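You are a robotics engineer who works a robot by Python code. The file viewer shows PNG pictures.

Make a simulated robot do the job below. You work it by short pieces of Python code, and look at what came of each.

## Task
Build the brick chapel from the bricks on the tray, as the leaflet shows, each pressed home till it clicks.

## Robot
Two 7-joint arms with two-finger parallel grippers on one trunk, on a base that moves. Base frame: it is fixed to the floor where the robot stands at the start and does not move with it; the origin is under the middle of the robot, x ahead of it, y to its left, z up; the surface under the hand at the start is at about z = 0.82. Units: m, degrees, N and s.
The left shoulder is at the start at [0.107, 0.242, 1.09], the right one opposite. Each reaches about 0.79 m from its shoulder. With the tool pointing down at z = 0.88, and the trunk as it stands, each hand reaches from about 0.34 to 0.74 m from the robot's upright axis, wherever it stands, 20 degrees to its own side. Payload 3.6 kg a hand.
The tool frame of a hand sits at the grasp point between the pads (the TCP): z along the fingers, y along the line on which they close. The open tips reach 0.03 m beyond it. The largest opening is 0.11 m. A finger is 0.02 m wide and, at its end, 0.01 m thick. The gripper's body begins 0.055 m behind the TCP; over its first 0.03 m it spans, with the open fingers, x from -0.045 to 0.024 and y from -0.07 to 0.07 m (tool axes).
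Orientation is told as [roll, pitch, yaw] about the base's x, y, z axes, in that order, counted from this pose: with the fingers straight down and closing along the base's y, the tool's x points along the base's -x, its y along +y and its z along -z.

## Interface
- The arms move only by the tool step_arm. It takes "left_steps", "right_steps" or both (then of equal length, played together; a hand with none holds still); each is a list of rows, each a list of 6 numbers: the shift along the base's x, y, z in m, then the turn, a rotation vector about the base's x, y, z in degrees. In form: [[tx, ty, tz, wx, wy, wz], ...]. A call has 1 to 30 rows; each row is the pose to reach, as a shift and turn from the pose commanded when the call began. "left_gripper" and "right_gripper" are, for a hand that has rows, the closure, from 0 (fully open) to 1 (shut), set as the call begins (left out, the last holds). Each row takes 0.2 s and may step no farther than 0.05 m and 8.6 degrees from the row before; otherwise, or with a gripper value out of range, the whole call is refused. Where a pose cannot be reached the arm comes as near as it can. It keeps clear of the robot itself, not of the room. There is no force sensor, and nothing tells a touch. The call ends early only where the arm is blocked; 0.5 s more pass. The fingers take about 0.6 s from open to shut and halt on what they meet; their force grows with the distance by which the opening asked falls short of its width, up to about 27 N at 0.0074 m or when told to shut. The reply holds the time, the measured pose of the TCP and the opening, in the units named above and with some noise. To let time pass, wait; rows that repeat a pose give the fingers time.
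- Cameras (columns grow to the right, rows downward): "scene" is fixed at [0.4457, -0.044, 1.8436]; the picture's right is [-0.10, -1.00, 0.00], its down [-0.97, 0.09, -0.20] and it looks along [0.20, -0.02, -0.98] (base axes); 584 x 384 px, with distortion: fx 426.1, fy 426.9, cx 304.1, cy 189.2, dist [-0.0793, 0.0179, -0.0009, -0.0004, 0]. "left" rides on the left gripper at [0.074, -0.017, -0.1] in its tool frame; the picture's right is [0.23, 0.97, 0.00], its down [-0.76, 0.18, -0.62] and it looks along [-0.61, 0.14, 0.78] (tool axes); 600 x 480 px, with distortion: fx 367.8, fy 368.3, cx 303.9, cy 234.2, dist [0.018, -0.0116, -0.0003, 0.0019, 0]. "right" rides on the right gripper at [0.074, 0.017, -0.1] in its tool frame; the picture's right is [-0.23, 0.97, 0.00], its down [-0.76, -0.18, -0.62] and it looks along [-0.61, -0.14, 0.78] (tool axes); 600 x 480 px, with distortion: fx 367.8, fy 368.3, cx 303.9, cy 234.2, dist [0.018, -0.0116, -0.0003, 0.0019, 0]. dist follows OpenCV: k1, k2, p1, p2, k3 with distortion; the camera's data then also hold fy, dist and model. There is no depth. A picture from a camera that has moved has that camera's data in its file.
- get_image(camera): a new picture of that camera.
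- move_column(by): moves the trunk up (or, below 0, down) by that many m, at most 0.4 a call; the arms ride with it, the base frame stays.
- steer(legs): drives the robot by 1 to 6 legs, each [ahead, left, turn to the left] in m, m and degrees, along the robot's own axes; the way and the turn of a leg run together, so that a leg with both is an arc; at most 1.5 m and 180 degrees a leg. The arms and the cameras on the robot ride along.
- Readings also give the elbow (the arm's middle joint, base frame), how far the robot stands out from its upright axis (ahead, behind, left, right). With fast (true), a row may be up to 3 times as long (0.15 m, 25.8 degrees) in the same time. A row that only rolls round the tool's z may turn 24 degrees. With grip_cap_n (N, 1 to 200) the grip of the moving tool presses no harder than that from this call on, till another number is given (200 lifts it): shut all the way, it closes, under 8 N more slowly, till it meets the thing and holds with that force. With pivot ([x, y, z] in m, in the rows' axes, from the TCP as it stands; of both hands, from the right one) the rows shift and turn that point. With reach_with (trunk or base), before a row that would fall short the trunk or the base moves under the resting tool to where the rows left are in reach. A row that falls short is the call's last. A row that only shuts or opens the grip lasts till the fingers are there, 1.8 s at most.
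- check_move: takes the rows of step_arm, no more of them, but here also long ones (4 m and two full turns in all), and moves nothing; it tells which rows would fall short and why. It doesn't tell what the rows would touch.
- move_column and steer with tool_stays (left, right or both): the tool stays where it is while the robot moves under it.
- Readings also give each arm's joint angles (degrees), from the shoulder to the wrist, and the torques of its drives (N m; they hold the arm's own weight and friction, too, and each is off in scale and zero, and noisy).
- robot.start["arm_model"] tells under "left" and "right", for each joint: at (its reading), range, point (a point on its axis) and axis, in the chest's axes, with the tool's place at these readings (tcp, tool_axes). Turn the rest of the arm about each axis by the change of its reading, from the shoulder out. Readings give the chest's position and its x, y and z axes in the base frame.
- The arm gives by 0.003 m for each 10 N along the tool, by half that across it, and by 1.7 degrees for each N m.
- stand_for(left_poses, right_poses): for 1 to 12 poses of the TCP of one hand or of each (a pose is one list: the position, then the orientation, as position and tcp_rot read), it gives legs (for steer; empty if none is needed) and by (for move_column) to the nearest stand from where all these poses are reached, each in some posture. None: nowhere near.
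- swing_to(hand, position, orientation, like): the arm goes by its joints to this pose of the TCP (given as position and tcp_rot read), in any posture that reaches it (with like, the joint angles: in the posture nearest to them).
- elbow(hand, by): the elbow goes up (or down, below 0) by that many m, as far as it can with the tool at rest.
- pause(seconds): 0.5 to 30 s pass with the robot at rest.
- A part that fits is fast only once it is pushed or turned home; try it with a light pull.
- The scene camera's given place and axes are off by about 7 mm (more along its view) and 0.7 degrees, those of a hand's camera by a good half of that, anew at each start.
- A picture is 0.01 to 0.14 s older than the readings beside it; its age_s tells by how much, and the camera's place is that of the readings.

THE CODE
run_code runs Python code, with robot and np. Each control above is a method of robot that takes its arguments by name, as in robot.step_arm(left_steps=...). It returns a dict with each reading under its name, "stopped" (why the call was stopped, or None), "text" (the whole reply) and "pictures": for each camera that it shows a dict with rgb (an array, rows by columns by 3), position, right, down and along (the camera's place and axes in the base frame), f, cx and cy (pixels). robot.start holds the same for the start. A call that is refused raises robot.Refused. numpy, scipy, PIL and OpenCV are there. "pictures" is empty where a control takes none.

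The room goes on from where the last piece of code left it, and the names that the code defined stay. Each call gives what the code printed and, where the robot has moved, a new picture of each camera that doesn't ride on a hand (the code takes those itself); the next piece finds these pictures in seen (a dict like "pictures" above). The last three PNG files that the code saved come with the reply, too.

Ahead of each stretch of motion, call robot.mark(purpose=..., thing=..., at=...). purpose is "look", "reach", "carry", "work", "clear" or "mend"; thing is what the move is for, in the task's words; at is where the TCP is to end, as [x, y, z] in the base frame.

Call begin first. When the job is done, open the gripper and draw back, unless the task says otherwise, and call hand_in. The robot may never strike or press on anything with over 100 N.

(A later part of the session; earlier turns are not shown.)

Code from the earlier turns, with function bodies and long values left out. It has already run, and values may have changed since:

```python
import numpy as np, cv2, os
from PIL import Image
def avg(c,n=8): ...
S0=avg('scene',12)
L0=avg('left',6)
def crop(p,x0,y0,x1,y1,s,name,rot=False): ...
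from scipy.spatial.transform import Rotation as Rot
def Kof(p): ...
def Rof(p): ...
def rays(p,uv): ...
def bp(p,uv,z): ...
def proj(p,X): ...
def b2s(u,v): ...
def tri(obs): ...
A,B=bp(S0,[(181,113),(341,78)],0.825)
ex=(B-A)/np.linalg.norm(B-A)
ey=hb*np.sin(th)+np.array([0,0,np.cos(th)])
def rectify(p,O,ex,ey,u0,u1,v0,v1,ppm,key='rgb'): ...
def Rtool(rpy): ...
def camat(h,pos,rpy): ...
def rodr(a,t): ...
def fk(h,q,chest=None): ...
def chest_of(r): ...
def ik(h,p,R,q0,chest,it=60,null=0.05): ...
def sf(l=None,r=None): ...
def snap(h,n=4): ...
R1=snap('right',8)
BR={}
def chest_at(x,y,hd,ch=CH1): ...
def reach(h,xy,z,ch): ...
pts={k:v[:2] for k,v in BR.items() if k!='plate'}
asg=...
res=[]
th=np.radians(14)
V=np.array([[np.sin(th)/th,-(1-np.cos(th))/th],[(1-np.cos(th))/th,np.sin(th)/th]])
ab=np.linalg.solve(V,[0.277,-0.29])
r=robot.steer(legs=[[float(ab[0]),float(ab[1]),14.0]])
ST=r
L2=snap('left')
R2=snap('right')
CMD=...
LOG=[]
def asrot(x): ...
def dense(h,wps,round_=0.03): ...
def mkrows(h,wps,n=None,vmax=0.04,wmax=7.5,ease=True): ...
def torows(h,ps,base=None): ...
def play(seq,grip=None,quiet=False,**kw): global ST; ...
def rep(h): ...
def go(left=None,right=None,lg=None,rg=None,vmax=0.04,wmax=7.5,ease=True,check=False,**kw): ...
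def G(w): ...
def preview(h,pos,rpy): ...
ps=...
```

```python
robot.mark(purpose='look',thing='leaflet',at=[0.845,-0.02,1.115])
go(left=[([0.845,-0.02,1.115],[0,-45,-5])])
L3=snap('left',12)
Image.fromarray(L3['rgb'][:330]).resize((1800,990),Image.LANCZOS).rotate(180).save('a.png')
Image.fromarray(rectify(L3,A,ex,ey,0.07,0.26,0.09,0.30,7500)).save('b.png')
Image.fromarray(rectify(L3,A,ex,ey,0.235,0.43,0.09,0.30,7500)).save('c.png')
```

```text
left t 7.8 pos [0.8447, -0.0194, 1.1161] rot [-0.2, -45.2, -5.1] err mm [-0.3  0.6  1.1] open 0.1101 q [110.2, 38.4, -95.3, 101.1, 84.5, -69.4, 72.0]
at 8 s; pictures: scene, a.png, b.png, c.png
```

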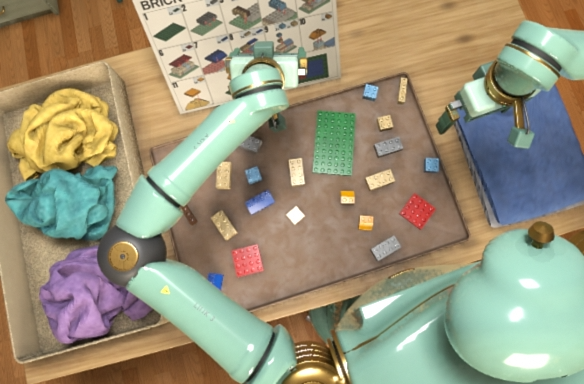

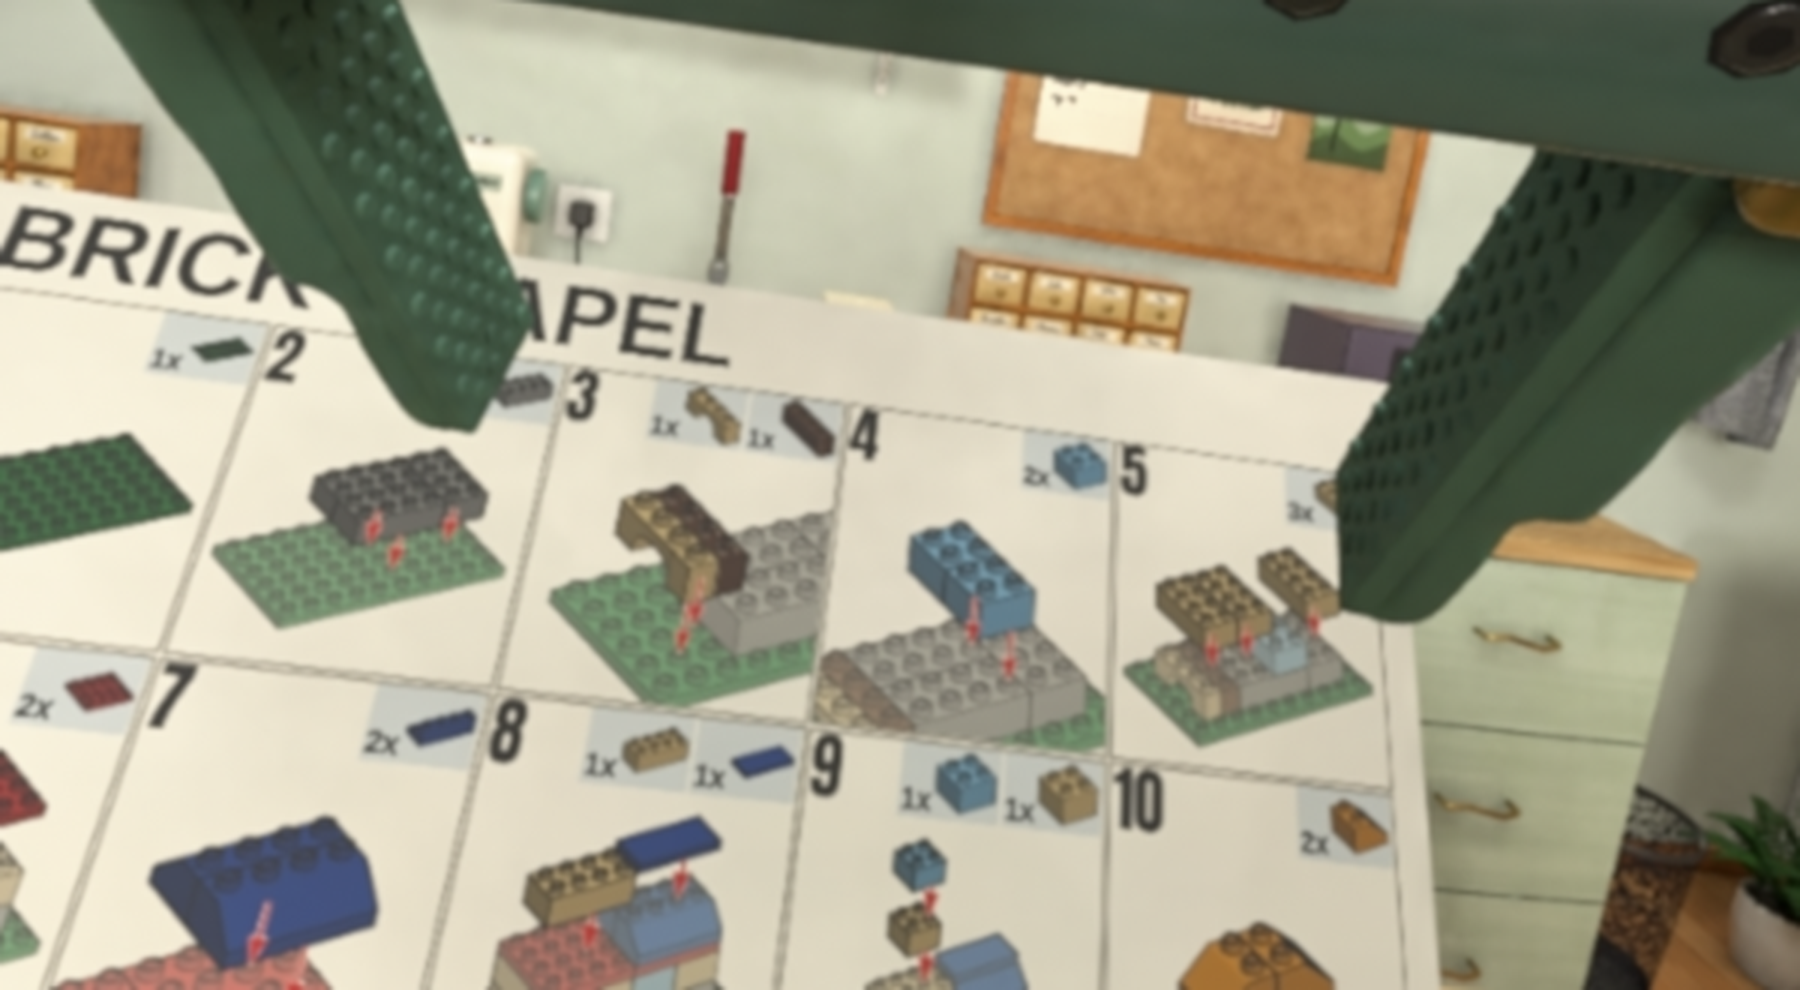

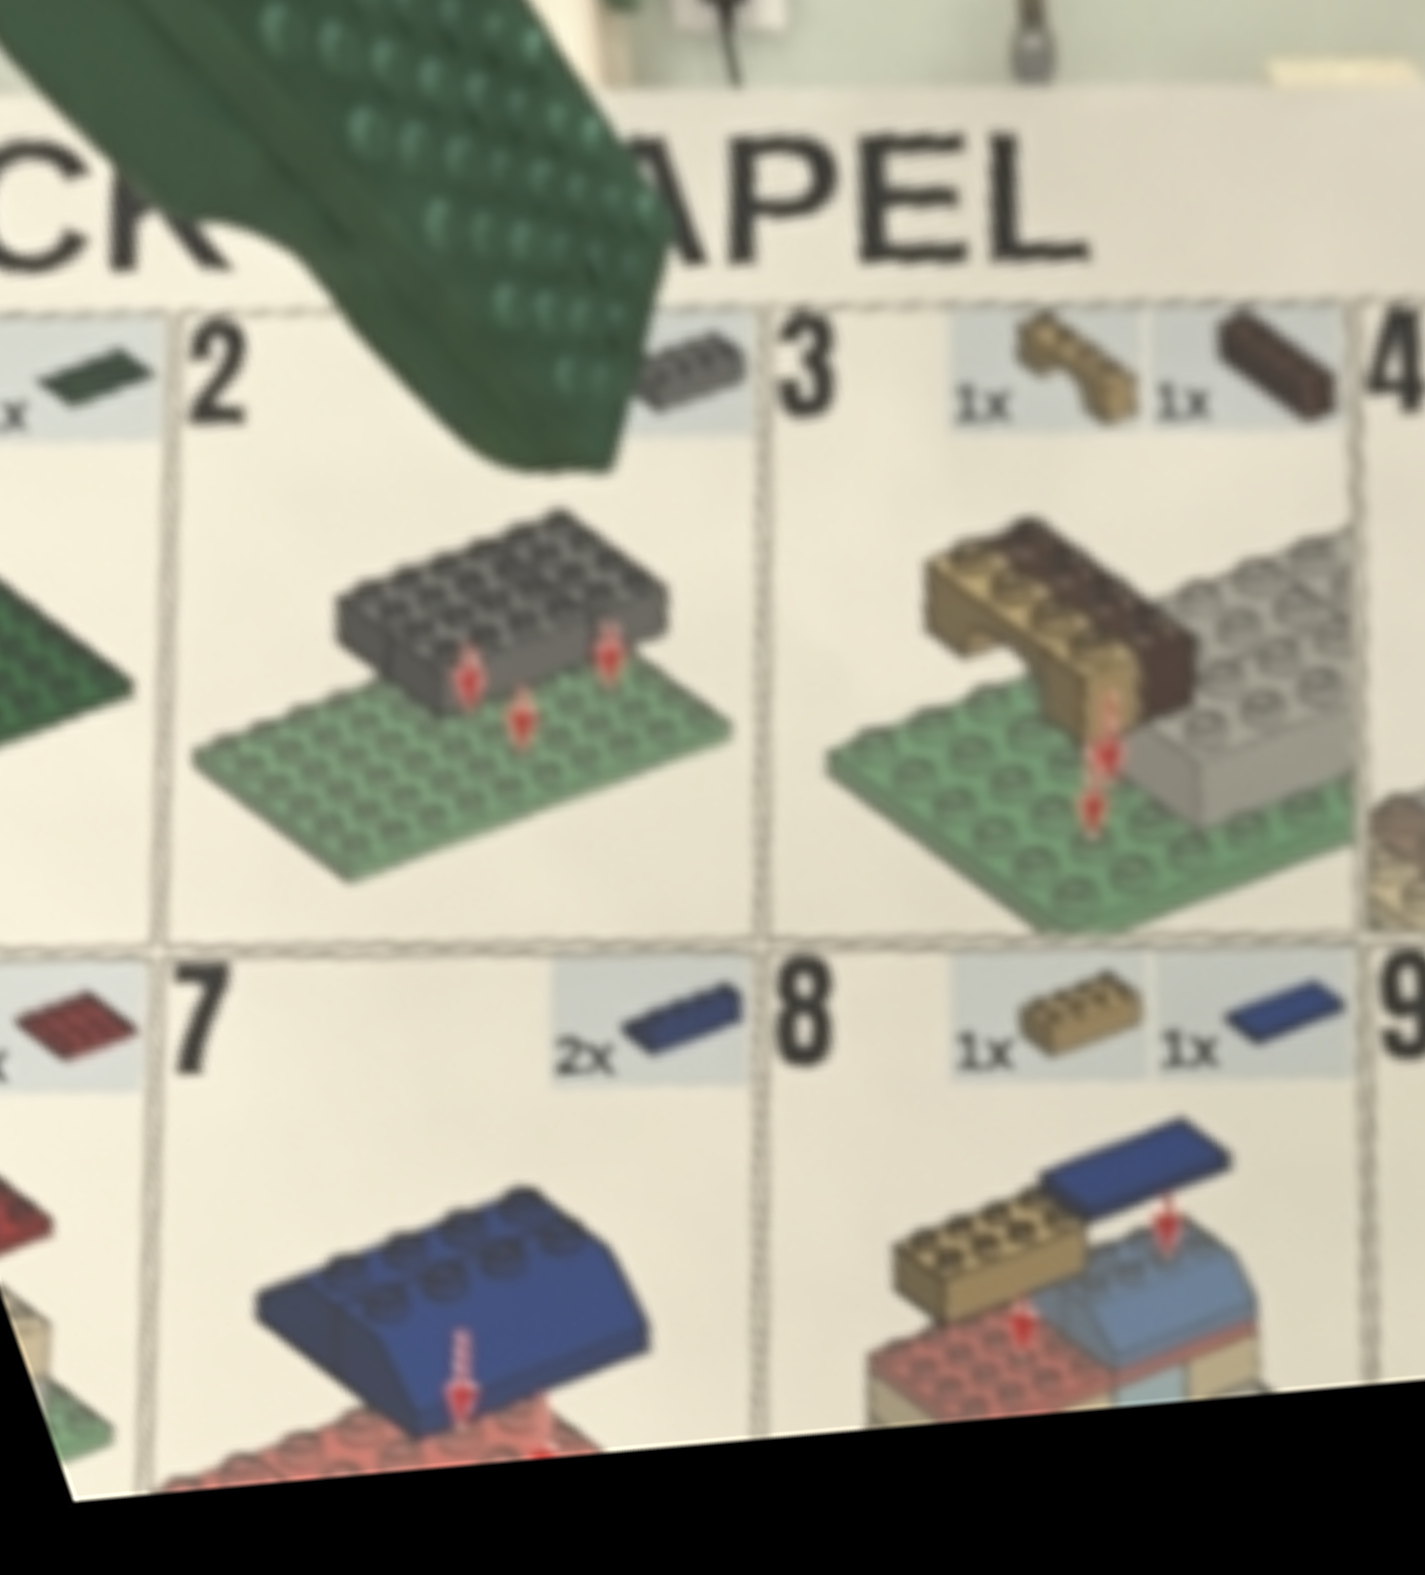

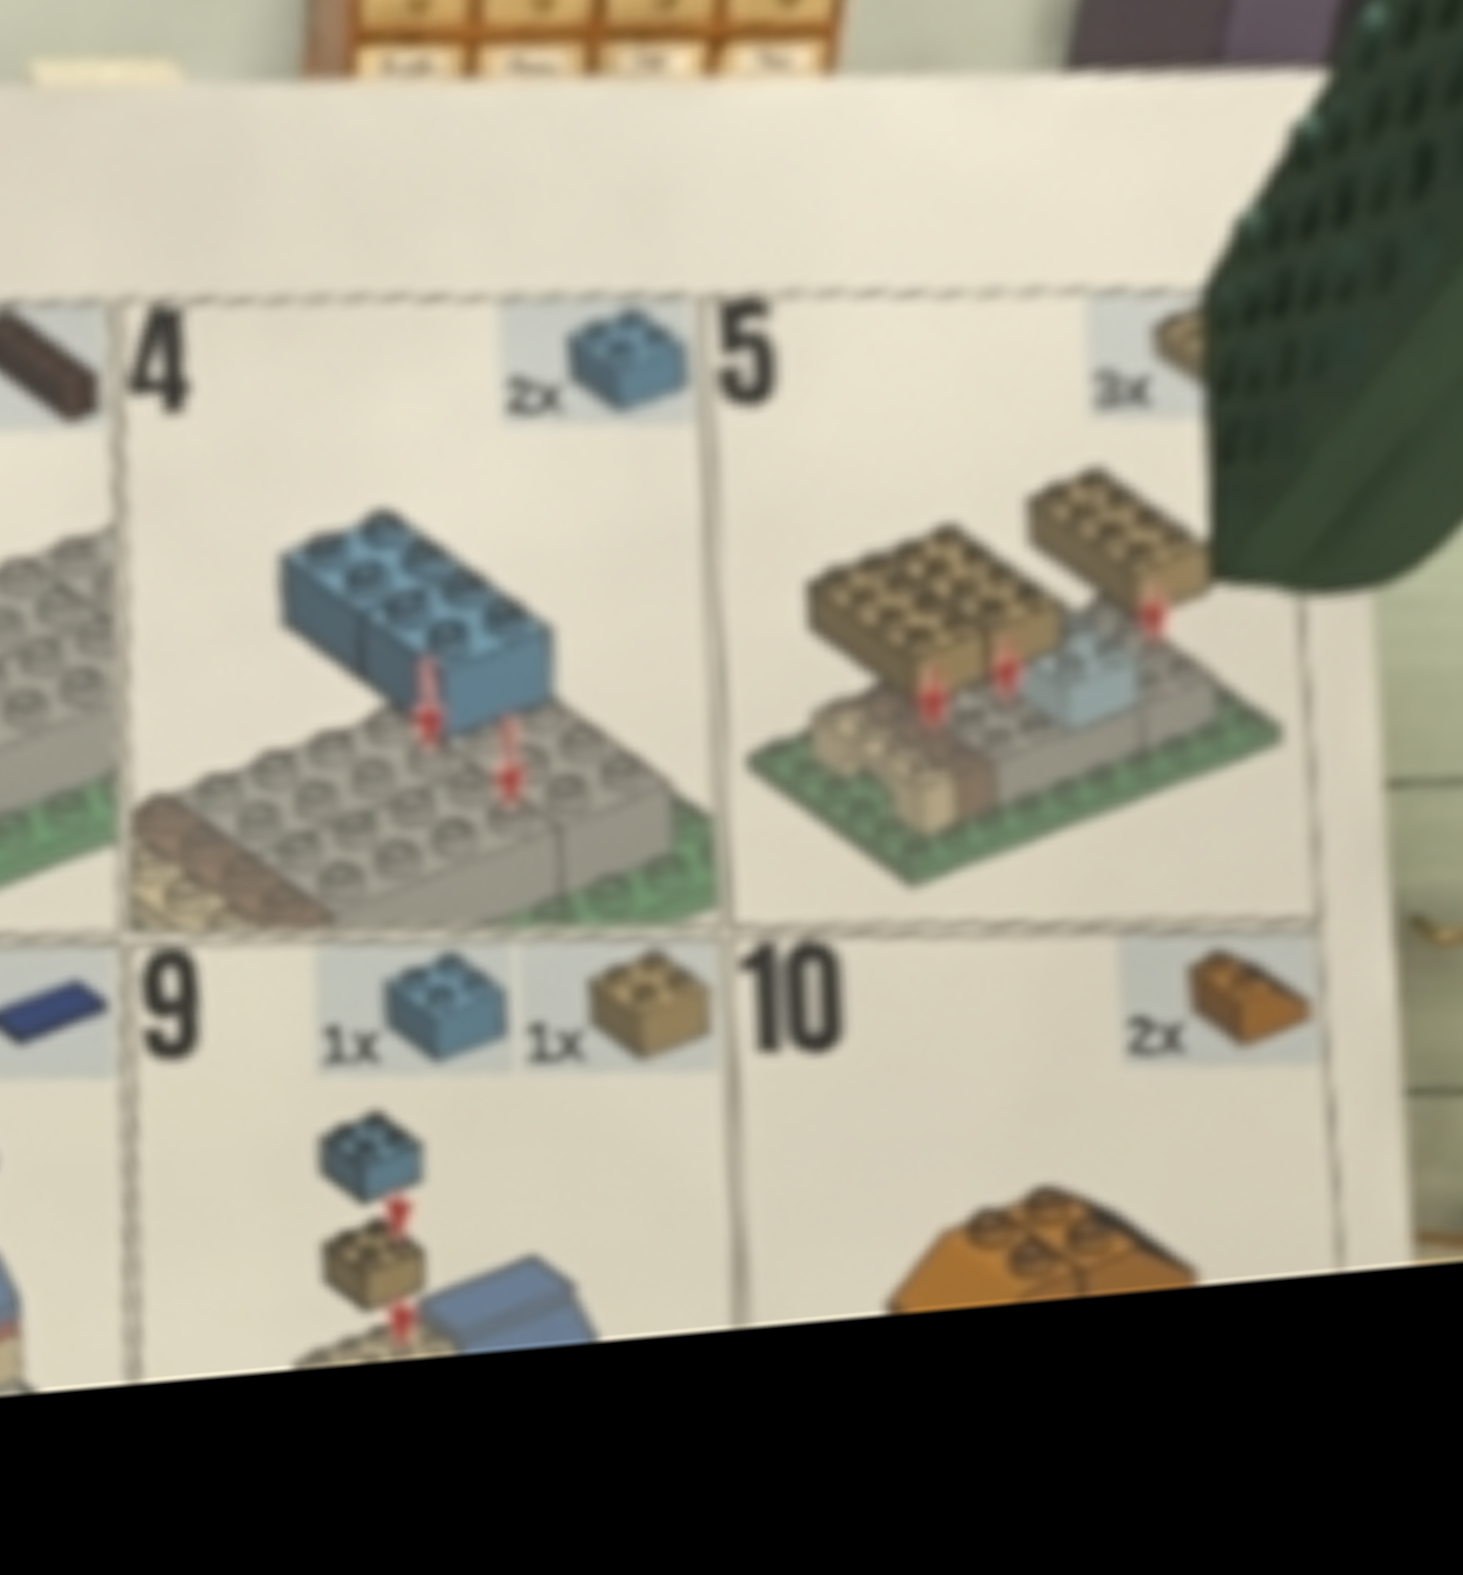

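```python
Image.fromarray(rectify(L2,A,ex,ey,-0.01,0.43,-0.01,0.21,4200)).save('b.png')
```

```text
at 8 s; pictures: b.png
```

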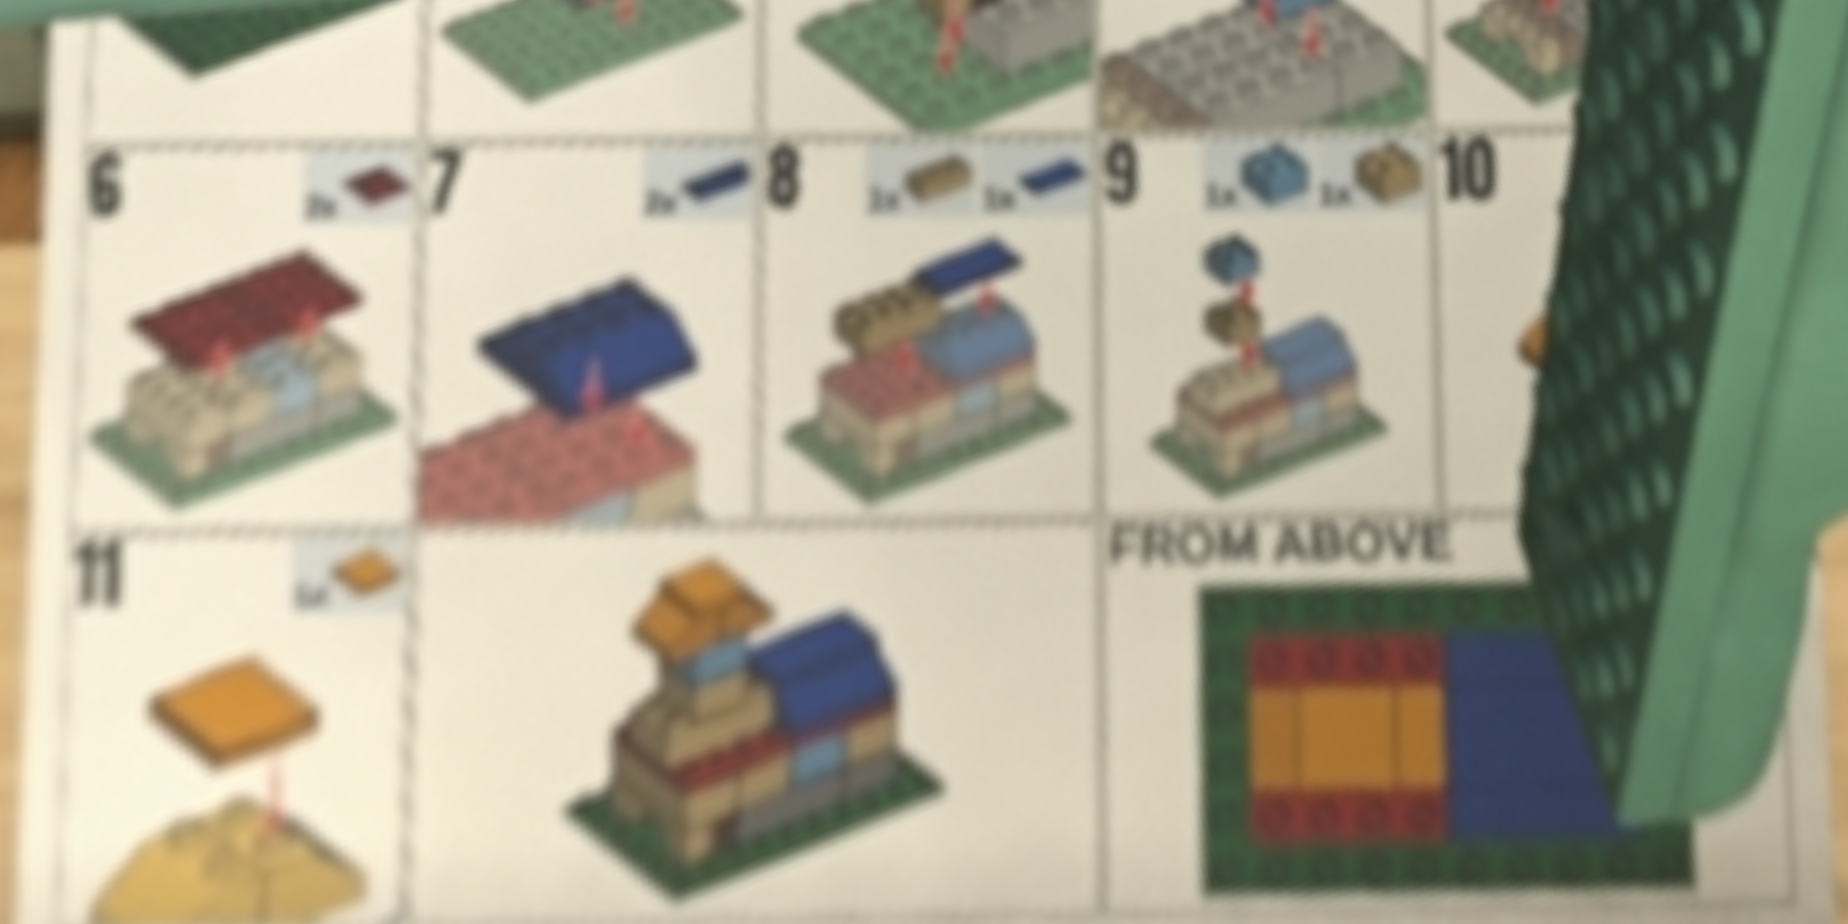

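```python
from scipy.ndimage import map_coordinates, gaussian_filter
DIM=dict(p=0.016,gap=0.0001,H=0.0192,h=0.0064,hb=0.0064,sr=0.0048,si=0.0032,sh=0.0036,lip=0.0036)
# local frame: origin bottom centre, y = 'ny' studs direction, slopes: studs on +x row, slope falls to -x
TYP={'g':(2,4,'H','b'),'t':(2,4,'H','b'),'t22':(2,2,'H','b'),'arch':(1,4,'H','a'),'brown':(1,4,'H','b'),'b':(2,2,'H','b'),'r':(4,4,'h','b'),'s':(2,4,'H','s'),'tile':(2,4,'h','t'),'o':(2,2,'H','s'),'otile':(2,2,'h','t'),'plate':(10,6,'hb','b')}
def typ(k): return TYP[k] if k in TYP else TYP[k[:-1]]
def body(k,D=None):
    D=D or DIM; nx,ny,hk,kind=typ(k); a=nx*D['p']/2-D['gap']; b=ny*D['p']/2-D['gap']; H=D[hk]
    prof=[(-a,0),(a,0),(a,H),(0,H),(-a,D['lip'])] if kind=='s' else [(-a,0),(a,0),(a,H),(-a,H)]
    n=len(prof); V=np.array([(x,-b,z) for x,z in prof]+[(x,b,z) for x,z in prof])
    N=[];E=[]
    for i in range(n):
        dx,dz=np.subtract(prof[(i+1)%n],prof[i]); v=np.array([dz,0,-dx]); N.append(v/np.linalg.norm(v))
    N+=[np.array([0,-1.,0]),np.array([0,1.,0])]
    off=[N[i]@V[i] for i in range(n)]+[b,b]
    for i in range(n):
        j=(i+1)%n; E+=[(i,j,i,n),(i+n,j+n,i,n+1),(i,i+n,(i-1)%n,i)]
    st=[] if kind=='t' else [((i-(nx-1)/2)*D['p'],(j-(ny-1)/2)*D['p'],H) for i in range(nx) for j in range(ny) if kind!='s' or i==1]
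    return dict(V=V,N=np.array(N),off=np.array(off),E=E,st=np.array(st).reshape(-1,3),H=H,kind=kind)
def Tm(p,R):
    T=np.eye(4); T[:3,:3]=R.as_matrix() if isinstance(R,Rot) else R; T[:3,3]=p; return T
def Txy(x,y,z,yaw): return Tm([x,y,z],Rot.from_euler('z',yaw,degrees=True))
def app(T,X): return X@T[:3,:3].T+T[:3,3]
def dT(v): return Tm(v[:3],Rot.from_rotvec(v[3:]))
def hit_convex(o,X,T,N,off,m=0.0):
    Ti=np.linalg.inv(T); o_=app(Ti,o[None])[0]; d=app(Ti,X)-o_
    den=d@N.T; num=(off+m)-N@o_
    with np.errstate(divide='ignore',invalid='ignore'): t=num/den
    t0=np.max(np.where(den<0,t,-np.inf),1); t1=np.min(np.where(den>0,t,np.inf),1)
    return (t0<t1)&(t0<1)&(t1>0)
def hit_studs(o,X,T,st,m=0.0003):
    if len(st)==0: return np.zeros(len(X),bool)
    Ti=np.linalg.inv(T); o_=app(Ti,o[None])[0]; Xl=app(Ti,X); d=Xl-o_; out=np.zeros(len(X),bool)
    for f in (0.3,0.65,1.0):
        z=st[0,2]+f*DIM['sh']; t=(z-o_[2])/d[:,2]; q=o_[:2]+d[:,:2]*t[:,None]
        out|=(t<0.9995)&(np.min(np.linalg.norm(q[:,None]-st[None,:,:2],axis=2),1)<DIM['sr']+m)
    return out
def samples(k,T,o,step,studs=False,bottom=True):
    """returns list of descriptors: (kind,i,j,t)"""
    B=body(k); ol=app(np.linalg.inv(T),o[None])[0]; fr=B['N']@ol-B['off']; dist=np.linalg.norm(ol); out=[]
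    for i,j,f1,f2 in B['E']:
        if fr[f1]<=0 and fr[f2]<=0: continue
        isb=B['V'][i,2]==0 and B['V'][j,2]==0
        if isb and (not bottom or (B['kind']=='a' and abs(i-j)==len(B['V'])//2)): continue
        L=np.linalg.norm(B['V'][i]-B['V'][j]); n=int((L-0.002)/step)
        if n<1 or L<0.005: continue
        for t in np.linspace(0.0015/L,1-0.0015/L,n+1): out.append((0,i,j,t))
    if studs:
        for si,s in enumerate(B['st']):
            a0=np.arctan2(ol[1]-s[1],ol[0]-s[0])
            for da in np.radians([-60,-30,0,30,60]): out+= [(1,si,0,a0+da),(2,si,0,a0+np.pi+da)]
    return np.array(out,float).reshape(-1,4)
def spts(k,S,D=None):
    D=D or DIM; B=body(k,D); X=np.zeros((len(S),3)); Tn=np.zeros((len(S),3)); m=S[:,0]==0
    i=S[m,1].astype(int); j=S[m,2].astype(int); X[m]=B['V'][i]+(B['V'][j]-B['V'][i])*S[m,3:4]; Tn[m]=B['V'][j]-B['V'][i]
    for kk,rr in ((1,D['sr']),(2,D['si'])):
        m=S[:,0]==kk
        if m.any():
            a=S[m,3]; X[m]=B['st'][S[m,1].astype(int)]+np.c_[rr*np.cos(a),rr*np.sin(a),np.full(m.sum(),D['sh'])]; Tn[m]=np.c_[-np.sin(a),np.cos(a),0*a]
    return X,Tn/np.linalg.norm(Tn,axis=1)[:,None]
def withpose(p,T):
    q=dict(p); q.update(position=T[:3,3],right=T[:3,0],down=T[:3,1],along=T[:3,2]); return q
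def camT(p): return Tm(p['position'],Rof(p))
def pj(p,Tc,X):
    c=(X-Tc[:3,3])@Tc[:3,:3]; x=c[:,0]/c[:,2]; y=c[:,1]/c[:,2]; k1,k2,p1,p2,k3=p['dist']
    r2=x*x+y*y; g=1+k1*r2+k2*r2*r2
    return np.c_[p['f']*(x*g+2*p1*x*y+p2*(r2+2*x*x))+p['cx'],p['fy']*(y*g+p1*(r2+2*y*y)+2*p2*x*y)+p['cy']]
def measure(p,Tc,k,T,world,w,mask=None,step=0.002,studs=False,bottom=True,thr=3.0,extra=()):
    o=Tc[:3,3]; S=samples(k,T,o,step,studs,bottom)
    if len(S)==0: return None
    Xl,Tl=spts(k,S); X=app(T,Xl); uv=pj(p,Tc,X); Hh,W=p['rgb'].shape[:2]
    ok=(((X-o)@Tc[:3,2])>0.02)&(uv[:,0]>3)&(uv[:,0]<W-4)&(uv[:,1]>3)&(uv[:,1]<Hh-4)&(np.linalg.norm(np.cross(X-o,Tc[:3,2]),axis=1)<1.3*((X-o)@Tc[:3,2]))
    if ok.sum()<3: return None
    S,X,Tl,uv=S[ok],X[ok],Tl[ok],uv[ok]; ok=np.ones(len(S),bool)
    if mask is not None: ok&=~mask[uv[:,1].round().astype(int),uv[:,0].round().astype(int)]
    Xs=X+(o-X)/np.linalg.norm(o-X,axis=1)[:,None]*0.0005
    for k2,T2 in world.items():
        if np.linalg.norm(T2[:3,3]-T[:3,3])>0.2: continue
        B2=body(k2)
        if k2!=k: ok&=~hit_convex(o,Xs,T2,B2['N'],B2['off'],0.0)
        hs=hit_studs(o,Xs,T2,B2['st']); ok&=~(hs&((S[:,0]==0)|(k2!=k)))
    for T2,N2,off2 in extra: ok&=~hit_convex(o,Xs,T2,N2,off2,0.0)
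    if ok.sum()<3: return None
    S,X,Tl,uv=S[ok],X[ok],Tl[ok],uv[ok]
    tg=pj(p,Tc,X+Tl@T[:3,:3].T*0.0002)-uv; tg/=np.linalg.norm(tg,axis=1)[:,None]; nr=np.c_[-tg[:,1],tg[:,0]]
    if 'sm' not in p: p['sm']=gaussian_filter(p['f32'],(0.6,0.6,0))
    s=np.arange(-w-0.75,w+0.76,0.25); prof=0
    for tt in (-0.7,0,0.7):
        P=uv[:,None]+s[None,:,None]*nr[:,None]+tt*tg[:,None]
        prof=prof+np.stack([map_coordinates(p['sm'][...,c],[P[...,1],P[...,0]],order=1,mode='nearest') for c in range(3)],-1)/3
    g=np.linalg.norm(prof[:,4:]-prof[:,:-4],axis=2); s=s[2:-2]
    pk=np.zeros_like(g,bool); pk[:,1:-1]=(g[:,1:-1]>=g[:,:-2])&(g[:,1:-1]>g[:,2:])
    sc=np.where(pk,np.sqrt(g)*np.exp(-0.5*(s/(0.8*w))**2),0); j=np.clip(sc.argmax(1),1,len(s)-2); I=np.arange(len(j))
    a,b,c=g[I,j-1],g[I,j],g[I,j+1]; ds=s[j]+0.25*np.clip(0.5*(a-c)/(a-2*b+c-1e-9),-1,1)
    ok=(sc.max(1)>0)&(b>thr)
    if ok.sum()<3: return None
    return dict(k=k,S=S[ok],n=nr[ok],uv=(uv+ds[:,None]*nr)[ok],w=np.clip(np.sqrt(b[ok]/25),0.3,1),ds=ds[ok],Xl=spts(k,S[ok])[0])
def polymask(polys,shape=(480,600),grow=3):
    m=np.zeros(shape,np.uint8)
    for P in polys: cv2.fillPoly(m,[np.array(P,np.int32)],1)
    return cv2.dilate(m,np.ones((2*grow+1,)*2,np.uint8))>0
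BODY={'left':[(0,268),(300,312),(600,354),(600,480),(0,480)],'right':[(0,370),(300,330),(600,295),(600,480),(0,480)]}
FOPEN={'left':[[(0,218),(68,156),(100,147),(122,122),(153,124),(155,172),(88,282),(0,270)],[(442,186),(462,188),(490,231),(512,239),(575,335),(600,350),(470,338),(423,222)]],
 'right':[[(158,196),(170,196),(189,233),(138,358),(0,380),(10,355),(38,350),(108,248),(125,238),(148,202)],[(459,137),(487,132),(520,168),(545,169),(600,222),(600,300),(531,306),(457,184)]]}
MOPEN={h:polymask([BODY[h]]+FOPEN[h]) for h in BODY}; MBODY={h:polymask([BODY[h]]) for h in BODY}
def draw(p,Tc,world,name=None,box=None,s=3,keys=None,ms=None,studs=True,rot=False):
    x0,y0,x1,y1=box or (0,0,p['rgb'].shape[1],p['rgb'].shape[0])
    im=np.array(Image.fromarray(p['rgb'][y0:y1,x0:x1]).resize(((x1-x0)*s,(y1-y0)*s),Image.BICUBIC)); o=Tc[:3,3]
    f=lambda uv:(((uv-[x0,y0]+0.5)*s-0.5)*16).round().astype(np.int32)
    for k in (keys or world):
        T=world[k]; S=samples(k,T,o,0.001,studs)
        if len(S)==0: continue
        X=app(T,spts(k,S)[0]); ok=(((X-o)@Tc[:3,2])>0.02)&(np.linalg.norm(np.cross(X-o,Tc[:3,2]),axis=1)<1.3*((X-o)@Tc[:3,2])); Xs=X+(o-X)/np.linalg.norm(o-X,axis=1)[:,None]*0.0005
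        for k2,T2 in world.items():
            if k2!=k and np.linalg.norm(T2[:3,3]-T[:3,3])<0.2: B2=body(k2); ok&=~hit_convex(o,Xs,T2,B2['N'],B2['off'])
        if ok.any():
            for q in f(pj(p,Tc,X[ok])): cv2.circle(im,tuple(map(int,q)),12,(255,0,255),-1,cv2.LINE_AA,4)
    for m in ms or []:
        for q in f(m['uv']): cv2.circle(im,tuple(map(int,q)),14,(0,255,255),-1,cv2.LINE_AA,4)
    if rot: im=im[::-1,::-1]
    if name: Image.fromarray(im).save(name)
    return im
# initial world: slopes have their studs on local +x
YAW0={k:v[2] for k,v in BR.items()}; YAW0['o1']+=180
ZT=0.829
W0={k:np.array([v[0],v[1],YAW0[k]]) for k,v in BR.items()}
def world_of(W,z): return {k:Txy(v[0],v[1],z,v[2]) for k,v in W.items()}
draw(S0,camT(S0),world_of(W0,ZT),'a.png',(140,60,480,335),5,studs=False)
Image.fromarray(np.vstack([draw(R1,camT(R1),world_of(W0,ZT),None,(0,0,600,340),2,studs=False),draw(R2,camT(R2),world_of(W0,ZT),None,(0,0,600,300),2,studs=False)])).save('b.png')
Image.fromarray(np.vstack([draw(L0,camT(L0),world_of(W0,ZT),None,(0,0,600,300),2,studs=False),draw(L2,camT(L2),world_of(W0,ZT),None,(0,0,600,200),2,studs=False)])).save('c.png')
```

```text
at 8 s; pictures: a.png, b.png, c.png
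```

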